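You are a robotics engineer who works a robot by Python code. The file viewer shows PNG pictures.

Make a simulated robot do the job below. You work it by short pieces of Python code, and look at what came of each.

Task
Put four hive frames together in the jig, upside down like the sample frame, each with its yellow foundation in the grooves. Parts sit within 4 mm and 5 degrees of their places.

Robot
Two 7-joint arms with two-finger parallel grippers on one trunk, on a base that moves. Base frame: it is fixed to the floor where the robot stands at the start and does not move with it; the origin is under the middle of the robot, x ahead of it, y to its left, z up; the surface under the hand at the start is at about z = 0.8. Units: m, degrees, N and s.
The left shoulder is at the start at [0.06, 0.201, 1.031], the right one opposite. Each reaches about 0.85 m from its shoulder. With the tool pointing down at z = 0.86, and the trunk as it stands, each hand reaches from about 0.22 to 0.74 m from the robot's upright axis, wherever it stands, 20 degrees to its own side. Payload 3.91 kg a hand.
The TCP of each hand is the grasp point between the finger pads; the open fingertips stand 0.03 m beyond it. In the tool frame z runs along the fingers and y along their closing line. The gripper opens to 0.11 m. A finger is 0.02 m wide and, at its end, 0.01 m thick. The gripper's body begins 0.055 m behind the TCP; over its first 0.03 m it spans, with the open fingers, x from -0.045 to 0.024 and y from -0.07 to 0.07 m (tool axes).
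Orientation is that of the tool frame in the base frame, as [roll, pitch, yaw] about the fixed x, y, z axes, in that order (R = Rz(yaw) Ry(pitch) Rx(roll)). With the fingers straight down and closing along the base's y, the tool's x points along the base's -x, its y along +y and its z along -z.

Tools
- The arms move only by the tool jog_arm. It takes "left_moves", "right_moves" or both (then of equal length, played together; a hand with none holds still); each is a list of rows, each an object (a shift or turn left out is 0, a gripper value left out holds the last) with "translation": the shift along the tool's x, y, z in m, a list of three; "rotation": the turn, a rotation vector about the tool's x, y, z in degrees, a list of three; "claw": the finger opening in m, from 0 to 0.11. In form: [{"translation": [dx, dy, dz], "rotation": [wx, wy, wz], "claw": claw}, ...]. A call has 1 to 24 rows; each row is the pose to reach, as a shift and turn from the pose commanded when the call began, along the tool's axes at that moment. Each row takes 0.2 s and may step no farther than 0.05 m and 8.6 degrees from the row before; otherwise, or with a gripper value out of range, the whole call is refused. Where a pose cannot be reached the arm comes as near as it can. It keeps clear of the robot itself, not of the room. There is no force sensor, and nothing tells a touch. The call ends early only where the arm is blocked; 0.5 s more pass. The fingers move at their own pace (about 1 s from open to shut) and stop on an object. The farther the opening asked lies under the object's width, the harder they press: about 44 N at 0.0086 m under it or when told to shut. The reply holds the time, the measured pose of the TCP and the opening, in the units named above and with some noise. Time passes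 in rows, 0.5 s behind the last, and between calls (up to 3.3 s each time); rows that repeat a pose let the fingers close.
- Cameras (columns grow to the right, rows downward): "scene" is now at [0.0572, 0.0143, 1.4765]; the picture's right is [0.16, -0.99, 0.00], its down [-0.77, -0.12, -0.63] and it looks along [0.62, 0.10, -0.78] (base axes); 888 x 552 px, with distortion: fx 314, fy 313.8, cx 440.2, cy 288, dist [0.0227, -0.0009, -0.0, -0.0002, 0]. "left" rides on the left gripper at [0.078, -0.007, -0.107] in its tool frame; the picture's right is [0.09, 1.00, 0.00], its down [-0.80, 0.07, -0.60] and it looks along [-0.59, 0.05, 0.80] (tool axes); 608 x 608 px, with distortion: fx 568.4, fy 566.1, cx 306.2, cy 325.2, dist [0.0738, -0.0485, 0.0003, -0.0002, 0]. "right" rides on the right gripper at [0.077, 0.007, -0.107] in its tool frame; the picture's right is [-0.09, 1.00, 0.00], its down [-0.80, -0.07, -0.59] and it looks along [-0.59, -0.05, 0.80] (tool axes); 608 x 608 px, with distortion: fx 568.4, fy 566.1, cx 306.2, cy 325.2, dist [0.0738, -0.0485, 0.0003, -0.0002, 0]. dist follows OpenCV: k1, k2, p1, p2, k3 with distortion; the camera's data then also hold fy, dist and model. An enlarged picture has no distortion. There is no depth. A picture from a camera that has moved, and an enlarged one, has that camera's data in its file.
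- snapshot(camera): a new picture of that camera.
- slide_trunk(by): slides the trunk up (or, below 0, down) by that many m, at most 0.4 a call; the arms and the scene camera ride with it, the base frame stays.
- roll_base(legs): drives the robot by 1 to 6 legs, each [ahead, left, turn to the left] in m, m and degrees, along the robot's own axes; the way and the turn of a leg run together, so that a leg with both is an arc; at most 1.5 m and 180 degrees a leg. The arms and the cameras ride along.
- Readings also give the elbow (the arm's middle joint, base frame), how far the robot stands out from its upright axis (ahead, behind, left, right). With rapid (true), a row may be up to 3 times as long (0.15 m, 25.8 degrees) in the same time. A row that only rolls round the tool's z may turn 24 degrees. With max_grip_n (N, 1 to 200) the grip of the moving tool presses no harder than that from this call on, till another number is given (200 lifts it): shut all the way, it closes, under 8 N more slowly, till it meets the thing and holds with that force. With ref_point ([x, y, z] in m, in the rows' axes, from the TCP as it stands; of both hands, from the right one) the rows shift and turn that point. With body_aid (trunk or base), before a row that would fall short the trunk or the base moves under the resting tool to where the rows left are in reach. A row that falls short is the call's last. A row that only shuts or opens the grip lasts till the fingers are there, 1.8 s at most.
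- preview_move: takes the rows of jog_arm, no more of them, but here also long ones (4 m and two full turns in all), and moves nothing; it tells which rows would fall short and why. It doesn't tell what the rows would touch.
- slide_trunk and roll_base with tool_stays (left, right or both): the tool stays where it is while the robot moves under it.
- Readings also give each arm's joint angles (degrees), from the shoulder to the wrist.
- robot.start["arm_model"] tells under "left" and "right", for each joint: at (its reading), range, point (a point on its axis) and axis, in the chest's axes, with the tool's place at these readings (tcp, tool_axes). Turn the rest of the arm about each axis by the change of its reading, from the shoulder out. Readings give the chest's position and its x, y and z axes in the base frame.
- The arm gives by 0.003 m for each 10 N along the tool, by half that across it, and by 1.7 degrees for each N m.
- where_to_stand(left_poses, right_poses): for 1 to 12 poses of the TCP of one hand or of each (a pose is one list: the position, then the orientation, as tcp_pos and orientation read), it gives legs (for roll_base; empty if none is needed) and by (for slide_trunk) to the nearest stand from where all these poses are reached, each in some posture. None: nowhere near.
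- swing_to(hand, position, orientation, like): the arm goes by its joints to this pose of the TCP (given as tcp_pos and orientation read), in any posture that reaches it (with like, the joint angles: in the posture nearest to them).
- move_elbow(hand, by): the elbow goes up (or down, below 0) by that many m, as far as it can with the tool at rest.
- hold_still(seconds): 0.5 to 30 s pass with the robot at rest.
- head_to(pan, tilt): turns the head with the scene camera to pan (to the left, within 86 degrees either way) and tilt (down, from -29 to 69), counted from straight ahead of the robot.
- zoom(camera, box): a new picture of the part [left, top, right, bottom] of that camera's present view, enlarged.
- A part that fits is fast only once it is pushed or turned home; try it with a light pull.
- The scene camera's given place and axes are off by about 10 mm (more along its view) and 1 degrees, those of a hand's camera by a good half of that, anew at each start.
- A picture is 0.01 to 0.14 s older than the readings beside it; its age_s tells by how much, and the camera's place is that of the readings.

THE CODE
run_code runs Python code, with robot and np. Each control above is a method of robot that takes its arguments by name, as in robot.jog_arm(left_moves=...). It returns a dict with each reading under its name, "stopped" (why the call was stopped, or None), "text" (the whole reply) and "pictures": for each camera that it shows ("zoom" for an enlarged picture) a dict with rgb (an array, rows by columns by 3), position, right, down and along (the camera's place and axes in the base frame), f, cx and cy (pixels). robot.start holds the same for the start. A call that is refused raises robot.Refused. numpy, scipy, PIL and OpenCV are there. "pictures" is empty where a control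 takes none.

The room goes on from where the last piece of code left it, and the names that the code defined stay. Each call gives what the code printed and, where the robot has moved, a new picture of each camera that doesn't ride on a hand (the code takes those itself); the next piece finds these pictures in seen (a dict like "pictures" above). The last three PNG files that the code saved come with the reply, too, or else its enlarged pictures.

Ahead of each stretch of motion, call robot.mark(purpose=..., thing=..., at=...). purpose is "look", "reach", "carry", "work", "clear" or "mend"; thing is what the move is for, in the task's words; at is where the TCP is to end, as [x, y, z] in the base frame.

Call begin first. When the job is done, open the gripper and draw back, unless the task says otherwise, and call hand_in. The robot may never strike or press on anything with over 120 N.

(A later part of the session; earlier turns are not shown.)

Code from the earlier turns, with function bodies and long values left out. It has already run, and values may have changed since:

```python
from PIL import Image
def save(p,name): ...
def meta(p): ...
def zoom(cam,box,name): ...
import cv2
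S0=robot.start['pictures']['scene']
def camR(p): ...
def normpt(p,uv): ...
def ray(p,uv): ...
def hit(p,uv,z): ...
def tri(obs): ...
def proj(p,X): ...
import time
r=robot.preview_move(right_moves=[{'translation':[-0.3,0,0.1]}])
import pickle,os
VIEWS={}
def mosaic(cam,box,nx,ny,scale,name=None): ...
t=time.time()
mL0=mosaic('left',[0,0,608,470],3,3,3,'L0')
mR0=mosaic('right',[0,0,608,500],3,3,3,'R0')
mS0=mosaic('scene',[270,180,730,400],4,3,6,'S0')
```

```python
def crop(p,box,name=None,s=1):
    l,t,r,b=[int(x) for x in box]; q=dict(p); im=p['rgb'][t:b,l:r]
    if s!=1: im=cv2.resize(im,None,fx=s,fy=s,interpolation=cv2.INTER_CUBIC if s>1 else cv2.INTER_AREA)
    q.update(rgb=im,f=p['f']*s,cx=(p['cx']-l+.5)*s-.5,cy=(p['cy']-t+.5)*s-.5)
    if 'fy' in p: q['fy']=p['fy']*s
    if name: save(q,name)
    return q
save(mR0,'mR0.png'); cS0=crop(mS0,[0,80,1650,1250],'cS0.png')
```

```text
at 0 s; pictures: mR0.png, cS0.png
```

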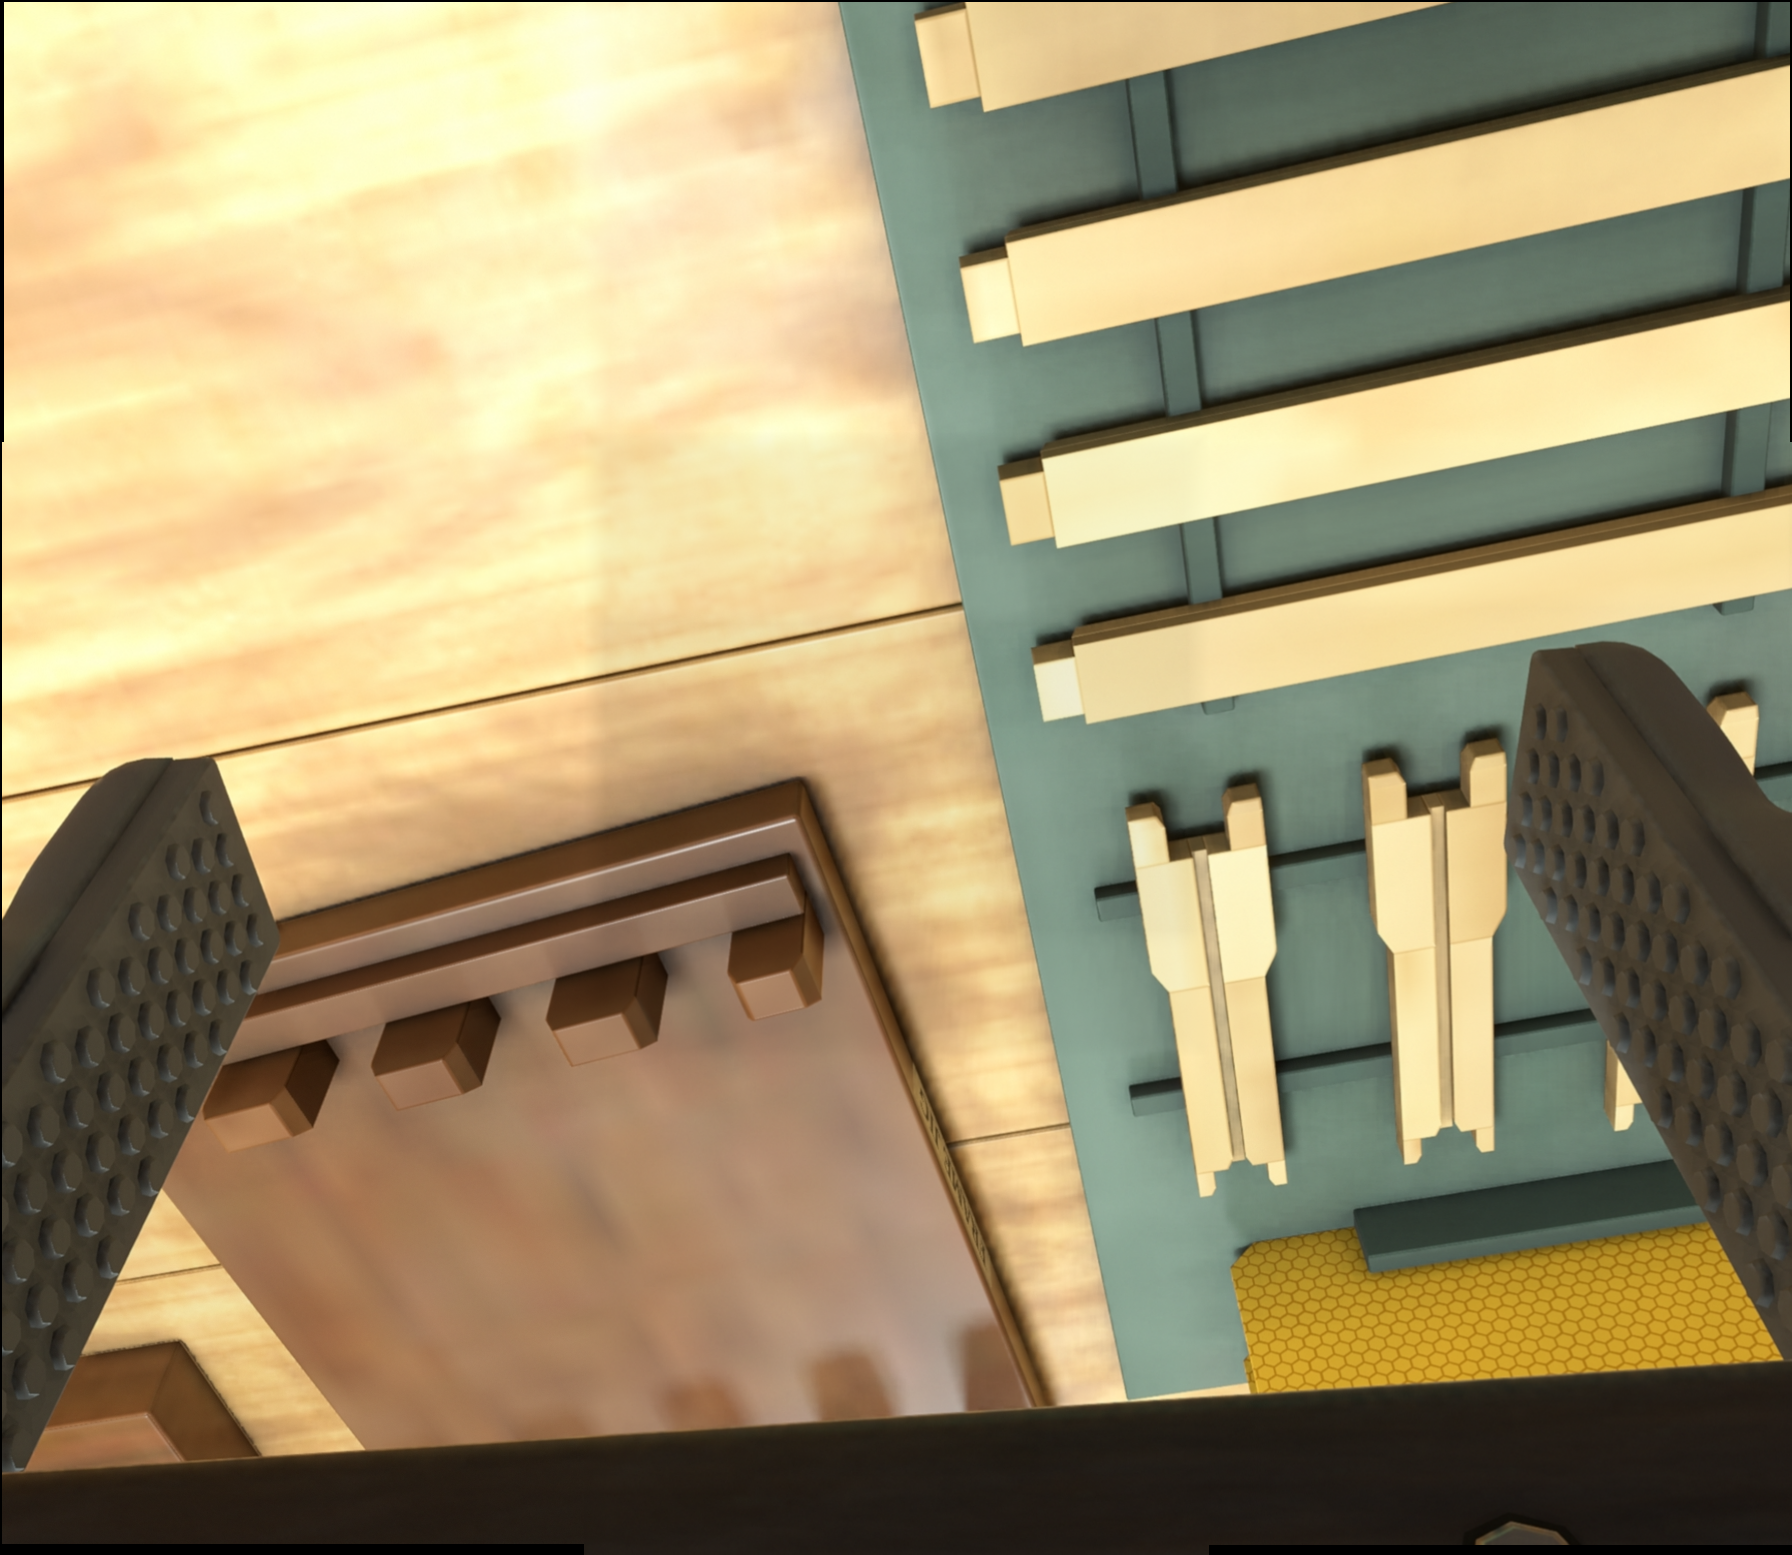

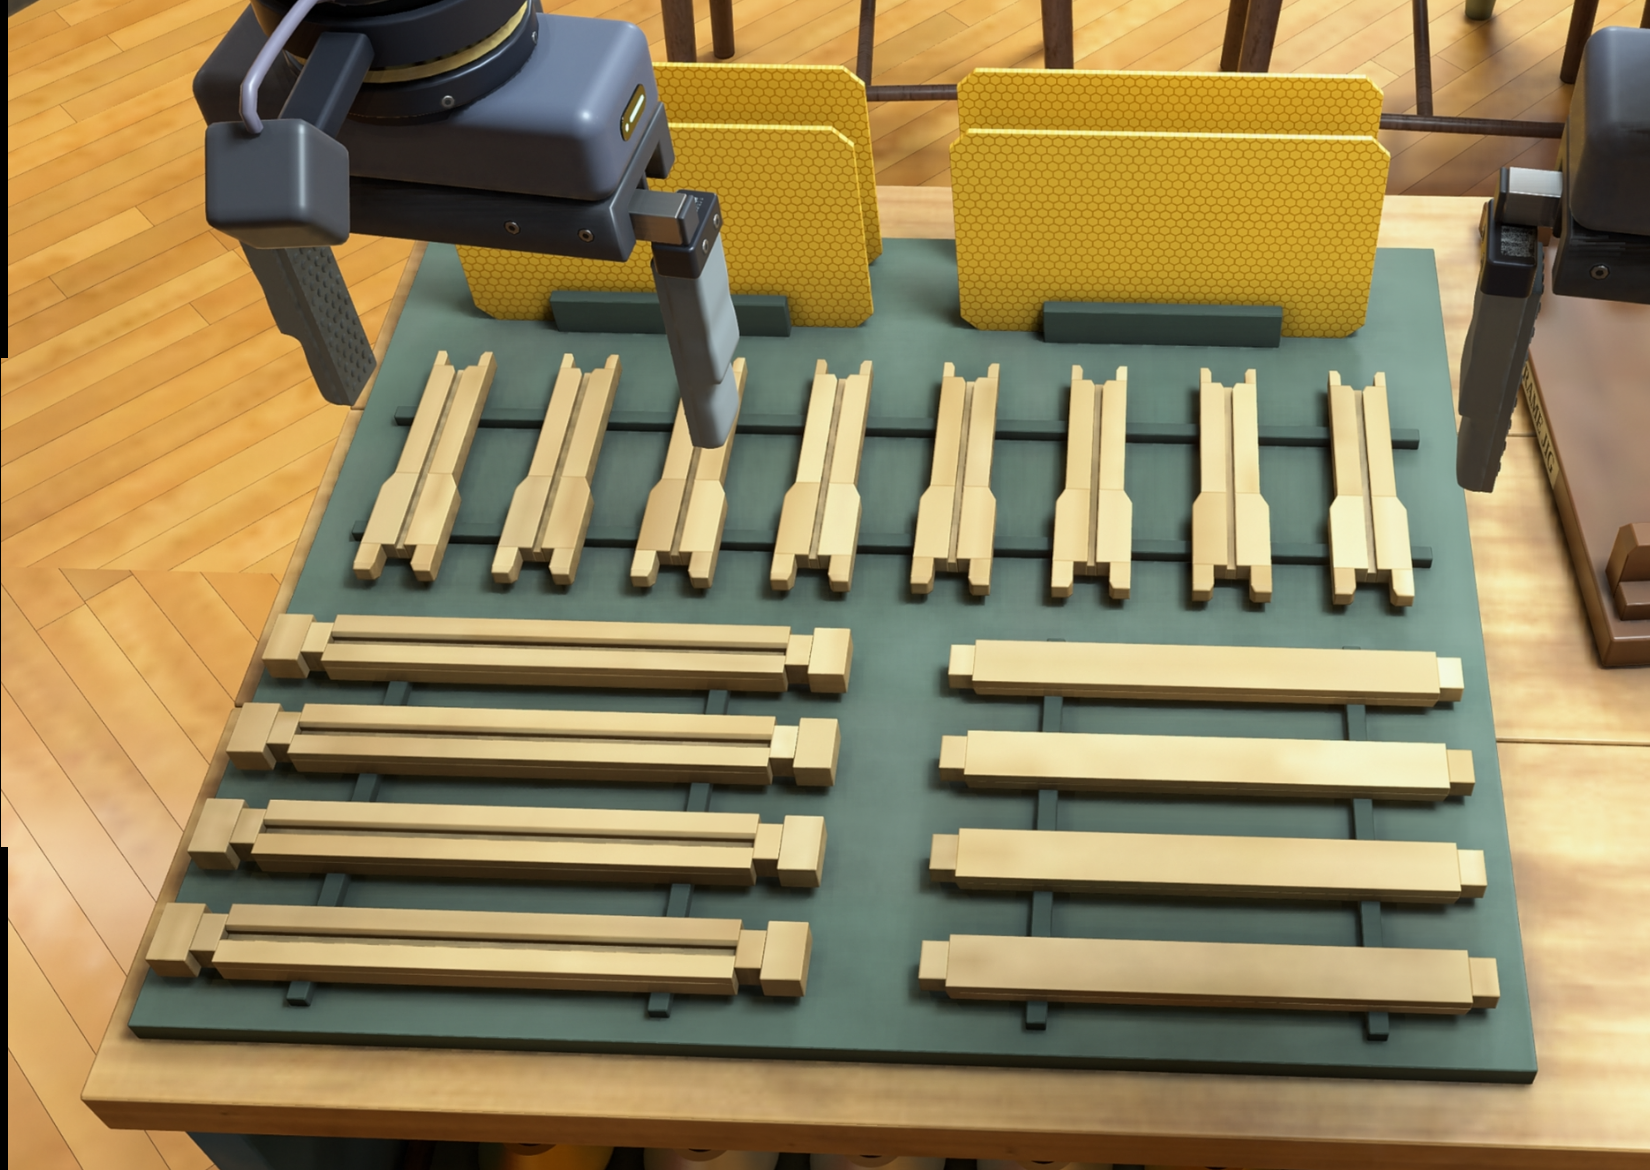

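```python
lib=r'''
import numpy as np, cv2
from scipy.spatial.transform import Rotation as Rot
from scipy.optimize import least_squares
def rv(v): return Rot.from_rotvec(v).as_matrix()
def Rz(a): return rv([0,0,np.radians(a)])
def Ry(a): return rv([0,np.radians(a),0])
def Rx(a): return rv([np.radians(a),0,0])
def T(R=np.eye(3),p=(0,0,0)):
    M=np.eye(4);M[:3,:3]=R;M[:3,3]=p;return M
def inv(M): return np.linalg.inv(M)
def T6(d): return T(rv(np.radians(d[3:6])),d[:3])
def to6(M): return np.r_[M[:3,3],np.degrees(Rot.from_matrix(M[:3,:3]).as_rotvec())]
def ap(M,X): return np.asarray(X,float)@M[:3,:3].T+M[:3,3]
def camT(p):
    R=np.array([p['right'],p['down'],p['along']],float).T
    U,_,Vt=np.linalg.svd(R); return T(U@Vt,p['position'])
def pin(p,C,X):
    c=(np.asarray(X,float)-C[:3,3])@C[:3,:3]
    return c[...,:2]/c[...,2:3]*p['f']+np.array([p['cx'],p['cy']])
'''
open('lib.py','w').write(lib); exec(lib)
VIEWS['S0c']=cS0
# local frames: bars: x along length (+x = +v on tray), y across (+y = toward robot), z=0 top face
D=dict(tL=.1275,tE=.111,tB=.1,tW=.0135,bL=.111,bB=.1,bW=.012,bT=.008,eN=.0125,eW=.0175,eS=.05,eF=.016,eT=.12)
obs=[]
def A(v,o,f,uv): obs.append((v,o,f,np.array(uv,float)))
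def tp(s,k,w): return lambda D:(s*D[k],w*D['tW'],0)
for o,pts in (('T4',[(566,524),(582,628),(638,521),(648,627),(686,520),(696,626),(1616,490),(1594,598),(1662,487),(1642,595),(1738,486),(1712,593)]),('T3',[(529,293),(547,416),(608,290),(620,413),(659,288),(672,412),(1668,252),(1644,379),(1717,251),(1694,376),None,(1769,375)]),('T2',[(486,19),(508,166),(569,17),(588,163),(628,13),(644,162),None,(1699,123),None,None,None,None])):
    for (s,k,w),uv in zip([(s,k,w) for s,k in((-1,'tL'),(-1,'tE'),(-1,'tB'),(1,'tB'),(1,'tE'),(1,'tL')) for w in(1,-1)],pts):
        if uv: A('L0',o,tp(s,k,w),uv)
for o,pts in (('T4',[(850,629),(848,675),(277,615),(262,659)]),('T3',[(838,719),(834,768),(243,703),(226,752)]),('T2',[(825,817),(821,871),(207,799),(188,851)]),('T1',[(810,923),(805,981),(167,903),(146,960)])):
    for (s,w),uv in zip([(-1,-1),(-1,1),(1,-1),(1,1)],pts): A('S0c',o,tp(s,'tL',w),uv)
def bt(s,w): return lambda D:(s*D['bL'],w*D['bT'],0)
def bb(s,w): return lambda D:(s*D['bB'],w*D['bW'],0)
for o,l,r,s in (('B4',[(379,541),(386,609),(324,531),(341,624)],[(1034,660),(1044,721),(1075,641),(1087,722)],[(952,645),(949,677),(1461,659),(1463,691)]),('B3',[(329,316),(338,397),(268,305),(290,412)],[(999,475),(1012,544),(1043,458),(1057,547)],[(942,736),(939,770),(1473,751),(1474,786)]),('B2',[(261,52),(279,146),(199,37),(229,164)],[(961,267),(975,343),(1007,243),(1024,346)],[(933,835),(930,871),(1484,851),(1486,889)]),('B1',[],[(915,21),(931,108)],[(922,941),(919,980),(1496,959),(1499,999)])):
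    for f,uv in zip([bt(1,1),bt(1,-1),bb(1,1),bb(1,-1)],l): A('L0',o,f,uv)
    for f,uv in zip([bt(-1,1),bt(-1,-1),bb(-1,1),bb(-1,-1)],r): A('R0',o,f,uv)
    for f,uv in zip([bt(1,-1),bt(1,1),bt(-1,-1),bt(-1,1)],s): A('S0c',o,f,uv)
# end bars: origin at root of wide fork on the groove face, x toward narrow end, y to +v, z=0 groove face
def es(w): return lambda D:(D['eS'],w*D['eN'],0)
def ef(w): return lambda D:(0,w*D['eW'],0)
def et(w): return lambda D:(D['eT'],w*D['eN'],0)
for v,o,pts in (('L0','E2',[(1159,926),(1266,925),(1153,777),(1298,773),(1150,1137),(1244,1134)]),('L0','E3',[(913,934),(1018,932),(892,785),(1035,782),(921,1143),(1016,1140)]),('L0','E4',[(668,940),(776,937),(633,793),(776,790),(699,1148),(793,1145)]),('L0','E5',[(425,947),(530,943),(378,800),(520,796),(477,1154),(570,1150)]),('R0','E8',[(1169,992),(1266,978),(1137,867),(1268,846),(1197,1173),(1284,1161)]),('R0','E7',[(1393,953),(1493,936),(1373,825),(1505,802),(1403,1140),(1493,1127)]),
  ('S0c','E1',[(452,474),(395,473)]),('S0c','E2',[(585,477),(527,476)]),('S0c','E3',[(719,481),(662,480)]),('S0c','E4',[(854,484),(797,483)]),('S0c','E5',[(988,488),(931,487)]),('S0c','E6',[(1125,490),(1066,489)]),('S0c','E7',[(1258,493),(1199,492)]),('S0c','E8',[(1397,497),(1338,495)])):
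    for f,uv in zip([es(-1),es(1),ef(-1),ef(1),et(-1),et(1)],pts): A(v,o,f,uv)
U=np.array([np.cos(np.radians(7.2)),np.sin(np.radians(7.2)),0]);V=np.array([-U[1],U[0],0])
P={}
for i in range(4):
    P[f'T{i+1}']=np.r_[(U*(.395+.05*i)+V*.247)[:2],97.2];P[f'B{i+1}']=np.r_[(U*(.40+.05*i)+V*-.036)[:2],97.2]
for i in range(8): P[f'E{i+1}']=np.r_[(U*.61+V*(.329-.063*i))[:2],7.2]
names=list(P);dk=[k for k in D if k!='eF'];cams=['scene','left','right']
def unpack(x):
    d=dict(zip(dk,x[:len(dk)]));i=len(dk);zs=dict(zip('TBE',x[i:i+3]));i+=3
    cs={c:x[i+6*j:i+6*j+6] for j,c in enumerate(cams)};i+=18
    ps={n:x[i+3*j:i+3*j+3] for j,n in enumerate(names)};return d,zs,cs,ps
def res(x):
    d,zs,cs,ps=unpack(x);r=[];C={v:camT(VIEWS[v])@T6(cs[VIEWS[v]['cam']]) for v in('L0','R0','S0c')}
    M={n:T(Rz(q[2]),[q[0],q[1],zs[n[0]]]) for n,q in ps.items()}
    for v,o,f,uv in obs: r+=list((pin(VIEWS[v],C[v],ap(M[o],f(d)))-uv)/1.5)
    for c in cams:
        s=1 if c=='scene' else .6
        r+=list(cs[c][:3]/(.007*s))+list(cs[c][3:]/(.7*s))
    for n,q in ps.items(): r.append((q[2]-(7.2 if n[0]=='E' else 97.2))/1.)
    return np.array(r)
x0=np.r_[[D[k] for k in dk],.83,.825,.822,np.zeros(18),np.concatenate([P[n] for n in names])]
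s=least_squares(res,x0,loss='soft_l1',x_scale='jac');d,zs,cs,ps=unpack(s.x)
print(np.sqrt(np.mean(s.fun**2)));print({k:round(v*1000,1) for k,v in d.items()},zs);print(cs)
for n,q in ps.items(): print(n,q,round(q[:2]@U[:2],4),round(q[:2]@V[:2],4))
```

```text
0.7824901813666337
{'tL': np.float64(126.8), 'tE': np.float64(111.3), 'tB': np.float64(100.7), 'tW': np.float64(12.4), 'bL': np.float64(110.5), 'bB': np.float64(99.7), 'bW': np.float64(11.0), 'bT': np.float64(8.3), 'eN': np.float64(13.6), 'eW': np.float64(17.5), 'eS': np.float64(44.2), 'eT': np.float64(116.7)} {'T': np.float64(0.8325130075014047), 'B': np.float64(0.8285575169367085), 'E': np.float64(0.8277237454594697)}
{'scene': array([-0.0066, -0.0044, -0.0029,  0.1278, -0.2617,  0.1528]), 'left': array([-0.0016, -0.0002, -0.0011,  0.2116,  0.24  , -0.0967]), 'right': array([-0.0002, -0.001 ,  0.0026,  0.0667,  0.1226, -0.0845])}
T1 [ 0.3705  0.3066 97.1464] 0.406 0.2578
B1 [ 0.4051  0.0277 97.025 ] 0.4053 -0.0233
T2 [ 0.4183  0.3129 97.1143] 0.4543 0.258
B2 [ 0.4531  0.0336 97.0482] 0.4538 -0.0235
T3 [ 0.4662  0.319  97.1723] 0.5025 0.258
B3 [ 0.501   0.0397 97.0053] 0.5021 -0.0234
T4 [ 0.5142  0.3251 97.1596] 0.5509 0.2581
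B4 [ 0.5489  0.0457 96.987 ] 0.5503 -0.0235
E1 [0.5613 0.4181 7.2469] 0.6093 0.3445
E2 [0.5691 0.355  7.5864] 0.6091 0.2808
E3 [0.5772 0.2919 7.1305] 0.6092 0.2173
E4 [0.5849 0.2291 7.1101] 0.609 0.1539
E5 [0.5925 0.1665 6.7684] 0.6087 0.091
E6 [0.601  0.1029 7.2586] 0.6092 0.0268
E7 [0.6084 0.041  6.942 ] 0.6087 -0.0356
E8 [ 0.6168 -0.0219  6.781 ] 0.6092 -0.099
at 0 s; pictures: none, as the robot has not moved
```

```python
D.update(d); CAL={k:v.copy() for k,v in cs.items()}; POS={n:np.r_[q[:2],zs[n[0]],q[2]] for n,q in ps.items()}
def cor(p,cam=None):
    C=camT(p)@T6(CAL[cam or p['cam']]);q=dict(p);q.update(position=C[:3,3],right=C[:3,0],down=C[:3,1],along=C[:3,2]);return q
def uv_(X): return np.array([X@U,X@V,X[2]])
k=2839/2576;r_=cor(mR0);s_=cor(mS0);l_=cor(mL0);sc=cor(cS0)
for nm,a,b in (('base corner',(796,820),(1458,657)),('t1 near+v',(787,972),(1476,568)),('t1 far+v',(805,1008),(1470,548)),('t2 near+v',(622,1014),(1578,564)),('t2 near-v',(553,1030),(1622,562)),('rail',(786,876),(1474,618)),('base foot',(803,779),(1456,677))):
    X,e=tri([(r_,a),(s_,np.array(b)*k)]);print(nm,X,uv_(X),e)
print('rail right',uv_(hit(s_,np.array((1931,601))*k,0.829)))
for nm,a,b,c in (('holder R top near -v',(1369,1255),(1281,320),r_),('holder R +v',(433,1282),(1045,313),l_),('holder L -v',(873,1265),(788,309),l_),('sheet R low -v',(1232,1270),(1366,322),r_),('sheet R low +v',(586,1262),(961,315),l_),('sheet L low -v',(734,1258),(872,312),l_),('sheet L low +v',(1414,1240),(476,304),l_),('mat far -v',(1127,1399),(1434,250),r_)):
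    X,e=tri([(c,a),(sc,b)]);print(nm,X,uv_(X),e)
def hitp(p,uv,n,dd):
    o,d_=ray(p,uv);return o+d_*(dd-o@n)/(d_@n)
for u in (0.775,0.78,0.785):print([uv_(hitp(sc,q,U,u)) for q in ((968,133),(1375,140),(950,148),(1390,155))])
for u in (0.83,0.84,0.85):print([uv_(hitp(sc,q,U,u)) for q in ((974,72),(1368,79))])
```

```text
base corner [ 0.6143 -0.1335  0.7972] [ 0.5927 -0.2094  0.7972] [0.8, 0.8]
t1 near+v [ 0.6459 -0.1372  0.8291] [ 0.6236 -0.217   0.8291] [2.1, 2.1]
t1 far+v [ 0.6592 -0.1341  0.8289] [ 0.6372 -0.2156  0.8289] [1.7, 1.7]
t2 near+v [ 0.6472 -0.1838  0.8404] [ 0.6191 -0.2635  0.8404] [1.5, 1.5]
t2 near-v [ 0.6441 -0.2018  0.8493] [ 0.6137 -0.2809  0.8493] [1.1, 1.1]
rail [ 0.6098 -0.1335  0.8338] [ 0.5882 -0.2089  0.8338] [1.1, 1.1]
base foot [ 0.5969 -0.13    0.8035] [ 0.5759 -0.2038  0.8035] [0.3, 0.3]
rail right [ 0.6109 -0.4357  0.829 ]
holder R top near -v [0.77   0.0334 0.8321] [ 0.7681 -0.0634  0.8321] [0.5, 0.5]
holder R +v [0.7594 0.152  0.8306] [0.7724 0.0557 0.8306] [1.3, 1.3]
holder L -v [0.7465 0.2836 0.8254] [0.7762 0.1878 0.8254] [0.7, 0.7]
sheet R low -v [ 0.7793 -0.0092  0.8273] [ 0.772  -0.1068  0.8273] [0.2, 0.2]
sheet R low +v [0.7594 0.1961 0.8207] [0.778  0.0994 0.8207] [0.3, 0.3]
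sheet L low -v [0.7526 0.2413 0.8221] [0.7769 0.1451 0.8221] [0.6, 0.6]
sheet L low +v [0.7338 0.4497 0.8147] [0.7843 0.3542 0.8147] [0.9, 0.9]
mat far -v [ 0.8609 -0.0425  0.8104] [ 0.8488 -0.15    0.8104] [0.2, 0.2]
[array([0.775 , 0.09  , 0.9376]), array([ 0.775 , -0.0983,  0.9378]), array([0.775 , 0.0989, 0.9288]), array([ 0.775 , -0.1062,  0.9295])]
[array([0.78  , 0.0906, 0.9338]), array([ 0.78  , -0.0991,  0.934 ]), array([0.78  , 0.0995, 0.9249]), array([ 0.78  , -0.1071,  0.9256])]
[array([0.785 , 0.0911, 0.93  ]), array([ 0.785 , -0.0998,  0.9302]), array([0.785 , 0.1001, 0.9211]), array([ 0.785 , -0.1079,  0.9218])]
[array([0.83  , 0.0913, 0.9319]), array([ 0.83  , -0.0992,  0.9319])]
[array([0.84  , 0.0923, 0.9248]), array([ 0.84  , -0.1007,  0.9247])]
[array([0.85  , 0.0933, 0.9177]), array([ 0.85  , -0.1022,  0.9176])]
at 0 s; pictures: none, as the robot has not moved
```

```python
lib2=r'''
AM=robot.start['arm_model']
def fk(h,q,jac=False):
    m=AM[h];M=np.eye(4);pts=[];axs=[]
    for i in range(7):
        a=np.array(m['axis'][i]);a=a/np.linalg.norm(a);p=np.array(m['point'][i])
        pts.append(ap(M,p));axs.append(M[:3,:3]@a)
        R=rv(a*np.radians(q[i]-m['at'][i]));M=M@T(R,p-R@p)
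    R0=np.array(m['tool_axes']).T;u,_,vt=np.linalg.svd(R0)
    E=M@T(u@vt,m['tcp'])
    if jac: return E,np.array(pts),np.array(axs)
    return E
def ik(h,Tc,q0,it=60,w=0.3):
    rg=np.array(AM[h]['range']);mid=rg.mean(1);hw=(rg[:,1]-rg[:,0])/2;q=np.array(q0,float)
    for k in range(it):
        E,pts,axs=fk(h,q,True)
        e=np.r_[Tc[:3,3]-E[:3,3],.3*Rot.from_matrix(Tc[:3,:3]@E[:3,:3].T).as_rotvec()]
        J=np.vstack([np.cross(axs,E[:3,3]-pts).T,.3*axs.T]);Jp=J.T@np.linalg.inv(J@J.T+1e-4*np.eye(6))
        g=-((q-mid)/hw)**3*w*(k<it-10)
        dq=Jp@e+(np.eye(7)-Jp@J)@g;n=np.abs(dq).max()
        q=np.clip(q+np.degrees(dq*min(1,.3/max(n,1e-9))),rg[:,0],rg[:,1])
    return q,np.linalg.norm(e),np.minimum(q-rg[:,0],rg[:,1]-q)
TH=7.1
U=Rz(TH)[:,0];V=Rz(TH)[:,1]
def W(u,v,z): return U*u+V*v+np.array([0,0,z])
def uv_(X): return np.array([X@U,X@V,X[2]])
RD=np.diag([-1.,1,-1])
def ori(psi,tilt=0):
    # psi: direction (table frame) from camera to TCP; tilt: fingers lean toward psi
    return Rz(TH+psi)@Ry(-tilt)@RD
def pose(u,v,z,psi,tilt=0): return T(ori(psi,tilt),W(u,v,z))
'''
open('lib2.py','w').write(lib2);exec(lib2)
print(ori(0,25)[:,2])
def test(u0,v0,th,zc,poses):
    Ch=T(Rz(TH+th),W(u0,v0,zc));out=[]
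    for nm,h,Pz in poses:
        q,e,m=ik(h,inv(Ch)@Pz,AM[h]['at']);out.append(f"{nm}:{'X%d'%(e*1000) if e>.002 else ''}{q[3]:.0f}/{np.delete(m,3).min():.0f}")
    print((v0,th,zc),' '.join(out))
ph1=[('T1','right',pose(.406,.258,.847,90)),('T4','right',pose(.551,.258,.847,90)),('J1','right',pose(.73,-.235,.847,4.5)),('J4','right',pose(.74,-.385,.847,4.5)),
 ('E1','left',pose(.667,.345,.845,0)),('E8','left',pose(.667,-.099,.845,0)),('E1t','left',pose(.66,.345,.845,0,15)),('E8t','left',pose(.66,-.099,.845,0,15)),
 ('F1','right',pose(.825,-.227,.99,4.5,25)),('F4','right',pose(.837,-.377,.99,4.5,25)),('N4','right',pose(.64,-.39,.99,4.5))]
for th in (0,8,15,22):
    for v0 in (-.08,-.03): test(.06,v0,th,1.1,ph1)
ph3=[('WL','right',pose(.83,.25,.945,90)),('WL+','right',pose(.83,.25,1.1,90)),('WR','right',pose(.83,0,.945,90)),('J4','right',pose(.74,-.385,.96,4.5)),('J4+','right',pose(.74,-.385,1.10,4.5)),('B1','right',pose(.405,-.023,.845,90)),('J4far','right',pose(.82,-.38,.99,4.5,20))]
for th in (45,60,70):
    for v0 in (0,.05): test(.06,v0,th,1.14,ph3)
```

```text
[ 0.4194  0.0522 -0.9063]
(-0.08, 0, 1.1) T1:39/24 T4:X2982/0 J1:38/40 J4:27/40 E1:48/53 E8:48/39 E1t:68/63 E8t:68/46 F1:31/47 F4:14/44 N4:67/48
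(-0.03, 0, 1.1) T1:57/33 T4:X622/7 J1:38/42 J4:18/37 E1:55/55 E8:38/33 E1t:73/63 E8t:61/42 F1:32/50 F4:X582/37 N4:63/46
(-0.08, 8, 1.1) T1:49/30 T4:X1612/3 J1:51/49 J4:42/50 E1:35/45 E8:34/30 E1t:60/56 E8t:58/40 F1:46/58 F4:35/57 N4:75/51
(-0.03, 8, 1.1) T1:65/38 T4:29/24 J1:51/51 J4:36/47 E1:44/47 E8:18/21 E1t:66/57 E8t:50/35 F1:46/60 F4:28/55 N4:71/50
(-0.08, 15, 1.1) T1:57/35 T4:13/18 J1:60/56 J4:51/55 E1:18/34 E8:12/18 E1t:51/49 E8t:49/34 F1:55/66 F4:45/64 N4:80/54
(-0.03, 15, 1.1) T1:72/42 T4:42/32 J1:60/58 J4:45/52 E1:30/38 E8:X1482/5 E1t:57/51 E8t:39/28 F1:55/67 F4:39/61 N4:76/52
(-0.08, 22, 1.1) T1:64/40 T4:34/29 J1:67/62 J4:58/59 E1:X1532/16 E8:X1742/3 E1t:40/42 E8t:38/27 F1:63/72 F4:53/68 N4:84/56
(-0.03, 22, 1.1) T1:78/46 T4:53/39 J1:66/63 J4:52/56 E1:X282/21 E8:X2892/0 E1t:48/44 E8t:25/20 F1:63/72 F4:47/64 N4:80/55
(0, 45, 1.14) WL:X2582/9 WL+:X3222/0 WR:48/47 J4:57/51 J4+:48/33 B1:144/45 J4far:53/63
(0.05, 45, 1.14) WL:X952/20 WL+:X2302/0 WR:50/48 J4:46/45 J4+:35/27 B1:147/39 J4far:41/56
(0, 60, 1.14) WL:19/33 WL+:X1222/4 WR:58/53 J4:53/46 J4+:43/29 B1:150/31 J4far:49/49
(0.05, 60, 1.14) WL:35/41 WL+:19/20 WR:59/54 J4:39/39 J4+:26/21 B1:150/24 J4far:34/40
(0, 70, 1.14) WL:35/42 WL+:19/20 WR:61/56 J4:46/22 J4+:34/18 B1:151/21 J4far:41/21
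(0.05, 70, 1.14) WL:45/47 WL+:34/27 WR:60/56 J4:27/17 J4+:X272/10 B1:149/71 J4far:20/17
at 0 s; pictures: none, as the robot has not moved
```

```python
def show(r): print({k:v for k,v in r.items() if k not in('pictures','text')})
robot.mark(purpose='reach',thing='top bars and jig',at=[0.50,0.02,1.17])
r=robot.slide_trunk(by=0.06); 
tgt=W(.052,-.045,0); th=np.radians(16.8)
# arc leg: solve body-frame way for the wanted displacement
Vm=np.array([[np.sin(th),-(1-np.cos(th))],[1-np.cos(th),np.sin(th)]])/th
way=np.linalg.solve(Vm,tgt[:2]);print(tgt,way)
r=robot.roll_base(legs=[[float(way[0]),float(way[1]),16.8]]);show(r)
r=robot.head_to(pan=-22,tilt=51);show(r)
LAST=r
```

```text
[ 0.0572 -0.0382  0.    ] [ 0.0511 -0.0463]
{'stopped': None, 'time_s': 3.2, 'left_tcp_pos': [0.4098, 0.3444, 1.1416], 'left_orientation': [-179.9, -0.1, -163.3], 'left_width': 0.1101, 'left_joint angles': [-2.6, 14.0, 2.0, 87.9, -20.8, 80.4, 8.5], 'left_elbow': [0.1059, 0.2958, 1.4008], 'right_tcp_pos': [0.5004, 0.0046, 1.1745], 'right_orientation': [179.9, -0.1, -163.4], 'right_width': 0.1101, 'right_joint angles': [-6.9, 24.5, 31.1, 83.0, -28.3, 89.0, 40.9], 'right_elbow': [0.3309, -0.2615, 1.3864], 'trunk travel left (down, up)': [-0.535, 0.055], 'robot x, y, heading': [0.0595, -0.038, 16.6], 'stands out': [0.493, 0.287, 0.376, 0.37], 'chest position': [0.0577, -0.038, 1.0908], 'chest axes': [[0.958, 0.2869, -0.0017], [-0.2869, 0.958, -0.0003], [0.0015, 0.0008, 1.0]], 'head pan, tilt': [9.2, 50.9]}
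{'stopped': None, 'time_s': 4.6, 'left_tcp_pos': [0.4099, 0.3444, 1.1416], 'left_orientation': [-179.9, -0.1, -163.3], 'left_width': 0.1101, 'left_joint angles': [-2.6, 14.0, 2.0, 87.9, -20.8, 80.4, 8.5], 'left_elbow': [0.1059, 0.2958, 1.4008], 'right_tcp_pos': [0.5004, 0.0046, 1.1745], 'right_orientation': [179.9, -0.1, -163.4], 'right_width': 0.1101, 'right_joint angles': [-6.9, 24.5, 31.2, 83.0, -28.3, 89.0, 40.9], 'right_elbow': [0.3309, -0.2615, 1.3864], 'trunk travel left (down, up)': [-0.535, 0.055], 'robot x, y, heading': [0.0595, -0.0381, 16.6], 'stands out': [0.493, 0.287, 0.376, 0.37], 'chest position': [0.0577, -0.038, 1.0908], 'chest axes': [[0.958, 0.2868, -0.0017], [-0.2868, 0.958, -0.0003], [0.0016, 0.0008, 1.0]], 'head pan, tilt': [-22.1, 50.9]}
at 5 s; pictures: scene
```

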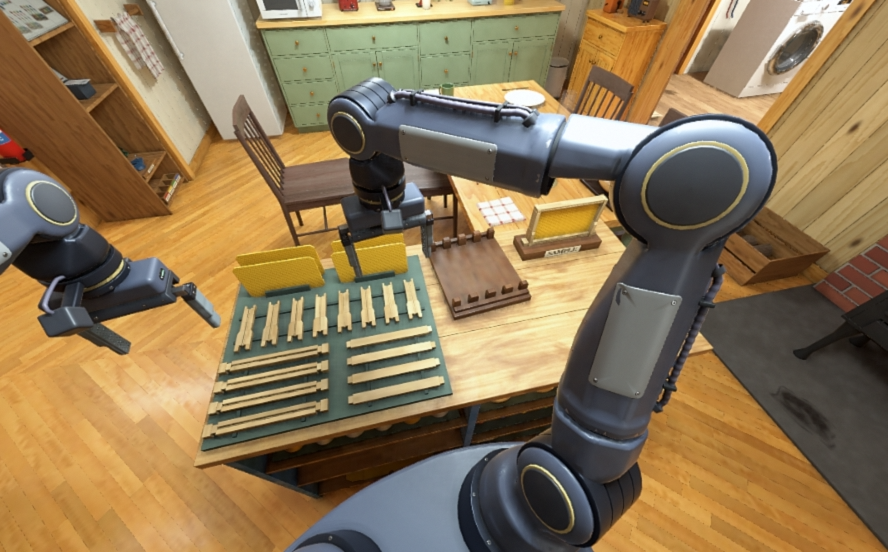

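```python
mS1=mosaic('scene',[190,185,620,455],4,4,6,'S1'); mL1=mosaic('left',[0,0,608,470],3,3,3,'L1'); mR1=mosaic('right',[0,0,608,500],3,3,3,'R1')
cJ1=crop(mS1,[1400,40,2600,860],'cJ1.png',1.25); VIEWS['J1']=cJ1
def toolT(r,h): return T(Rot.from_euler('xyz',r[h+'_orientation'],degrees=True).as_matrix(),r[h+'_tcp_pos'])
for h,a,b in (('left',mL0,mL1),('right',mR0,mR1)):
    print(to6(inv(toolT(robot.start,h))@camT(a)),to6(inv(toolT(LAST,h))@camT(b)))
print(mS1['rgb'].shape)
```

```text
[  0.0775  -0.006   -0.1068 -29.4551 -27.0696  81.8259] [  0.0765  -0.008   -0.1062 -29.4776 -27.0271  81.8909]
[  0.0766   0.0053  -0.1086 -27.4894 -30.1074  91.5501] [  0.0782   0.0055  -0.1081 -27.4585 -30.228   91.4398]
(1659, 2649, 3)
at 5 s; pictures: cJ1.png
```

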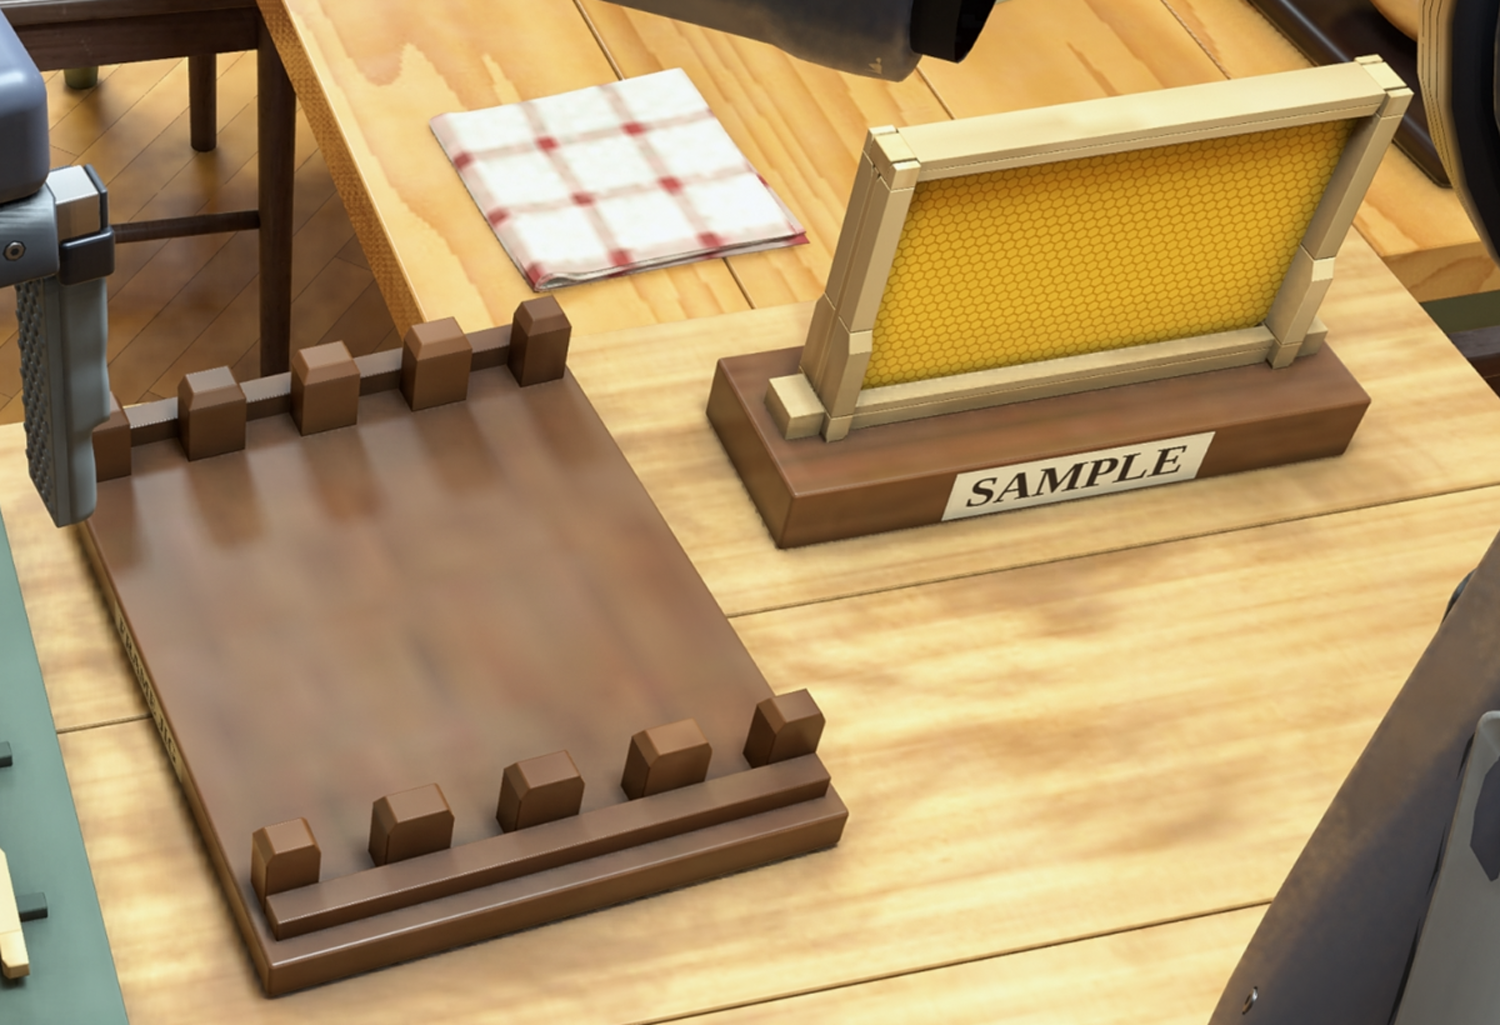

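```python
lib3=r'''
from scipy.ndimage import map_coordinates, gaussian_filter1d
from scipy.sparse import lil_matrix
def edges(t,D):
    # top-face outline edges, listed counter-clockwise seen from +z (inside on the left)
    def loop(pts,skip=()): return [((*pts[i],0),(*pts[(i+1)%len(pts)],0)) for i in range(len(pts)) if i not in skip]
    if t=='T':
        L,E,B,Wd,N=D['tL'],D['tE'],D['tB'],D['tW'],D['tN']
        h=[(B,-Wd),(B,-N),(E,-N),(E,-Wd),(L,-Wd),(L,Wd),(E,Wd),(E,N),(B,N),(B,Wd)]
        return np.array(loop(h+[(-x,-y) for x,y in h]))
    if t=='B':
        L,B,Wd,N=D['bL'],D['bB'],D['bW'],D['bT']
        h=[(B,-Wd),(B,-N),(L,-N),(L,N),(B,N),(B,Wd)]
        return np.array(loop(h+[(-x,-y) for x,y in h]))
    if t=='E':
        Wd,N,S,S0,Tt,Fi=D['eW'],D['eN'],D['eS'],D['eS0'],D['eT'],D['eI']
        h=[(0,-.003),(0,-Fi),(-.011,-Fi),(-.011,-Wd),(S0,-Wd),(S,-N),(Tt,-N)]
        pts=h+[(x,-y) for x,y in h[::-1]]
        return np.array(loop(pts,skip=(2,6,10,13)))
def gray(p):
    if 'g' not in p: p['g']=cv2.GaussianBlur(p['rgb'][...,0].astype(np.float32)*.6+p['rgb'][...,1].astype(np.float32)*.4,(0,0),.8)
    return p['g']
def measure(p,C,M,E,rng,step=.008,thr=4,pol=1,bright=120):
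    g=gray(p);H,Wd=g.shape;out=[];ts=np.arange(-rng-4,rng+4.01,.5)
    for k,(a,b) in enumerate(E):
        L=np.linalg.norm(b-a);n=int(np.clip(L/step,1,6))
        A,B=ap(M,a),ap(M,b)
        for s in (np.arange(n)+.5)/n:
            X=A+(B-A)*s
            if (X-C[:3,3])@C[:3,2]<.03: continue
            x=pin(p,C,X);dd=pin(p,C,X+(B-A)/L*.001)-x;ln=np.linalg.norm(dd)
            if ln<.3: continue
            dd/=ln;nn=np.array([-dd[1],dd[0]])   # outward in the picture
            if not(rng+8<x[0]<Wd-rng-8 and rng+8<x[1]<H-rng-8): continue
            hl=min(ln*L*1000*.25/n,8);ss=np.linspace(-hl,hl,7)
            Q=x+ts[:,None,None]*nn+ss[None,:,None]*dd
            pr=map_coordinates(g,[Q[...,1],Q[...,0]],order=1).mean(1);gr=-np.gradient(pr,.5)
            gr=gr*pol if pol else np.abs(gr)
            i=8+np.argmax(gr[8:-8])
            if gr[i]<thr or i in(8,len(ts)-9) or (pol==1 and pr[i-7]<bright) or pr.min()<1: continue
            den=gr[i-1]-2*gr[i]+gr[i+1];t=ts[i]+(.25*(gr[i-1]-gr[i+1])/den if den<0 else 0)
            out.append((k,s,*(x+nn*t),*nn,t))
    return np.array(out).reshape(-1,7)
def eres(p,C,M,E,m):
    k=m[:,0].astype(int);X=ap(M,E[k,0]+(E[k,1]-E[k,0])*m[:,1:2])
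    return ((pin(p,C,X)-m[:,2:4])*m[:,4:6]).sum(1)
def PM(q): return T(Rz(q[3]),q[:3])
def draw(p,C,items,name=None,col=(255,0,0),im=None):
    im=np.ascontiguousarray(p['rgb']).copy() if im is None else im
    for M,E in items:
        for a,b in E:
            X=ap(M,np.array([a,b]))
            if ((X-C[:3,3])@C[:3,2]).min()<.02: continue
            x=pin(p,C,X)
            if np.abs(x).max()>2e4: continue
            cv2.line(im,tuple((x[0]*16).astype(int).tolist()),tuple((x[1]*16).astype(int).tolist()),col,1,cv2.LINE_AA,4)
    if name: Image.fromarray(im).save(name)
    return im
DV={}
def CT(v): return camT(VIEWS[v])@T6(DV.get(v,np.zeros(6)))@T6(CAL[VIEWS[v]['cam']])
'''
open('lib3.py','w').write(lib3);exec(lib3)
D.update(tN=.008,eS0=.0375,eI=.0083)
im=draw(mL1,CT('L1'),[(PM(q),edges(n[0],D)) for n,q in POS.items()]);Image.fromarray(im).resize((1100,909)).save('a.png')
im=draw(mS1,CT('S1'),[(PM(q),edges(n[0],D)) for n,q in POS.items()]);Image.fromarray(im[600:1600,100:1650]).resize((1240,800)).save('b.png')
```

```text
at 5 s; pictures: a.png, b.png
```

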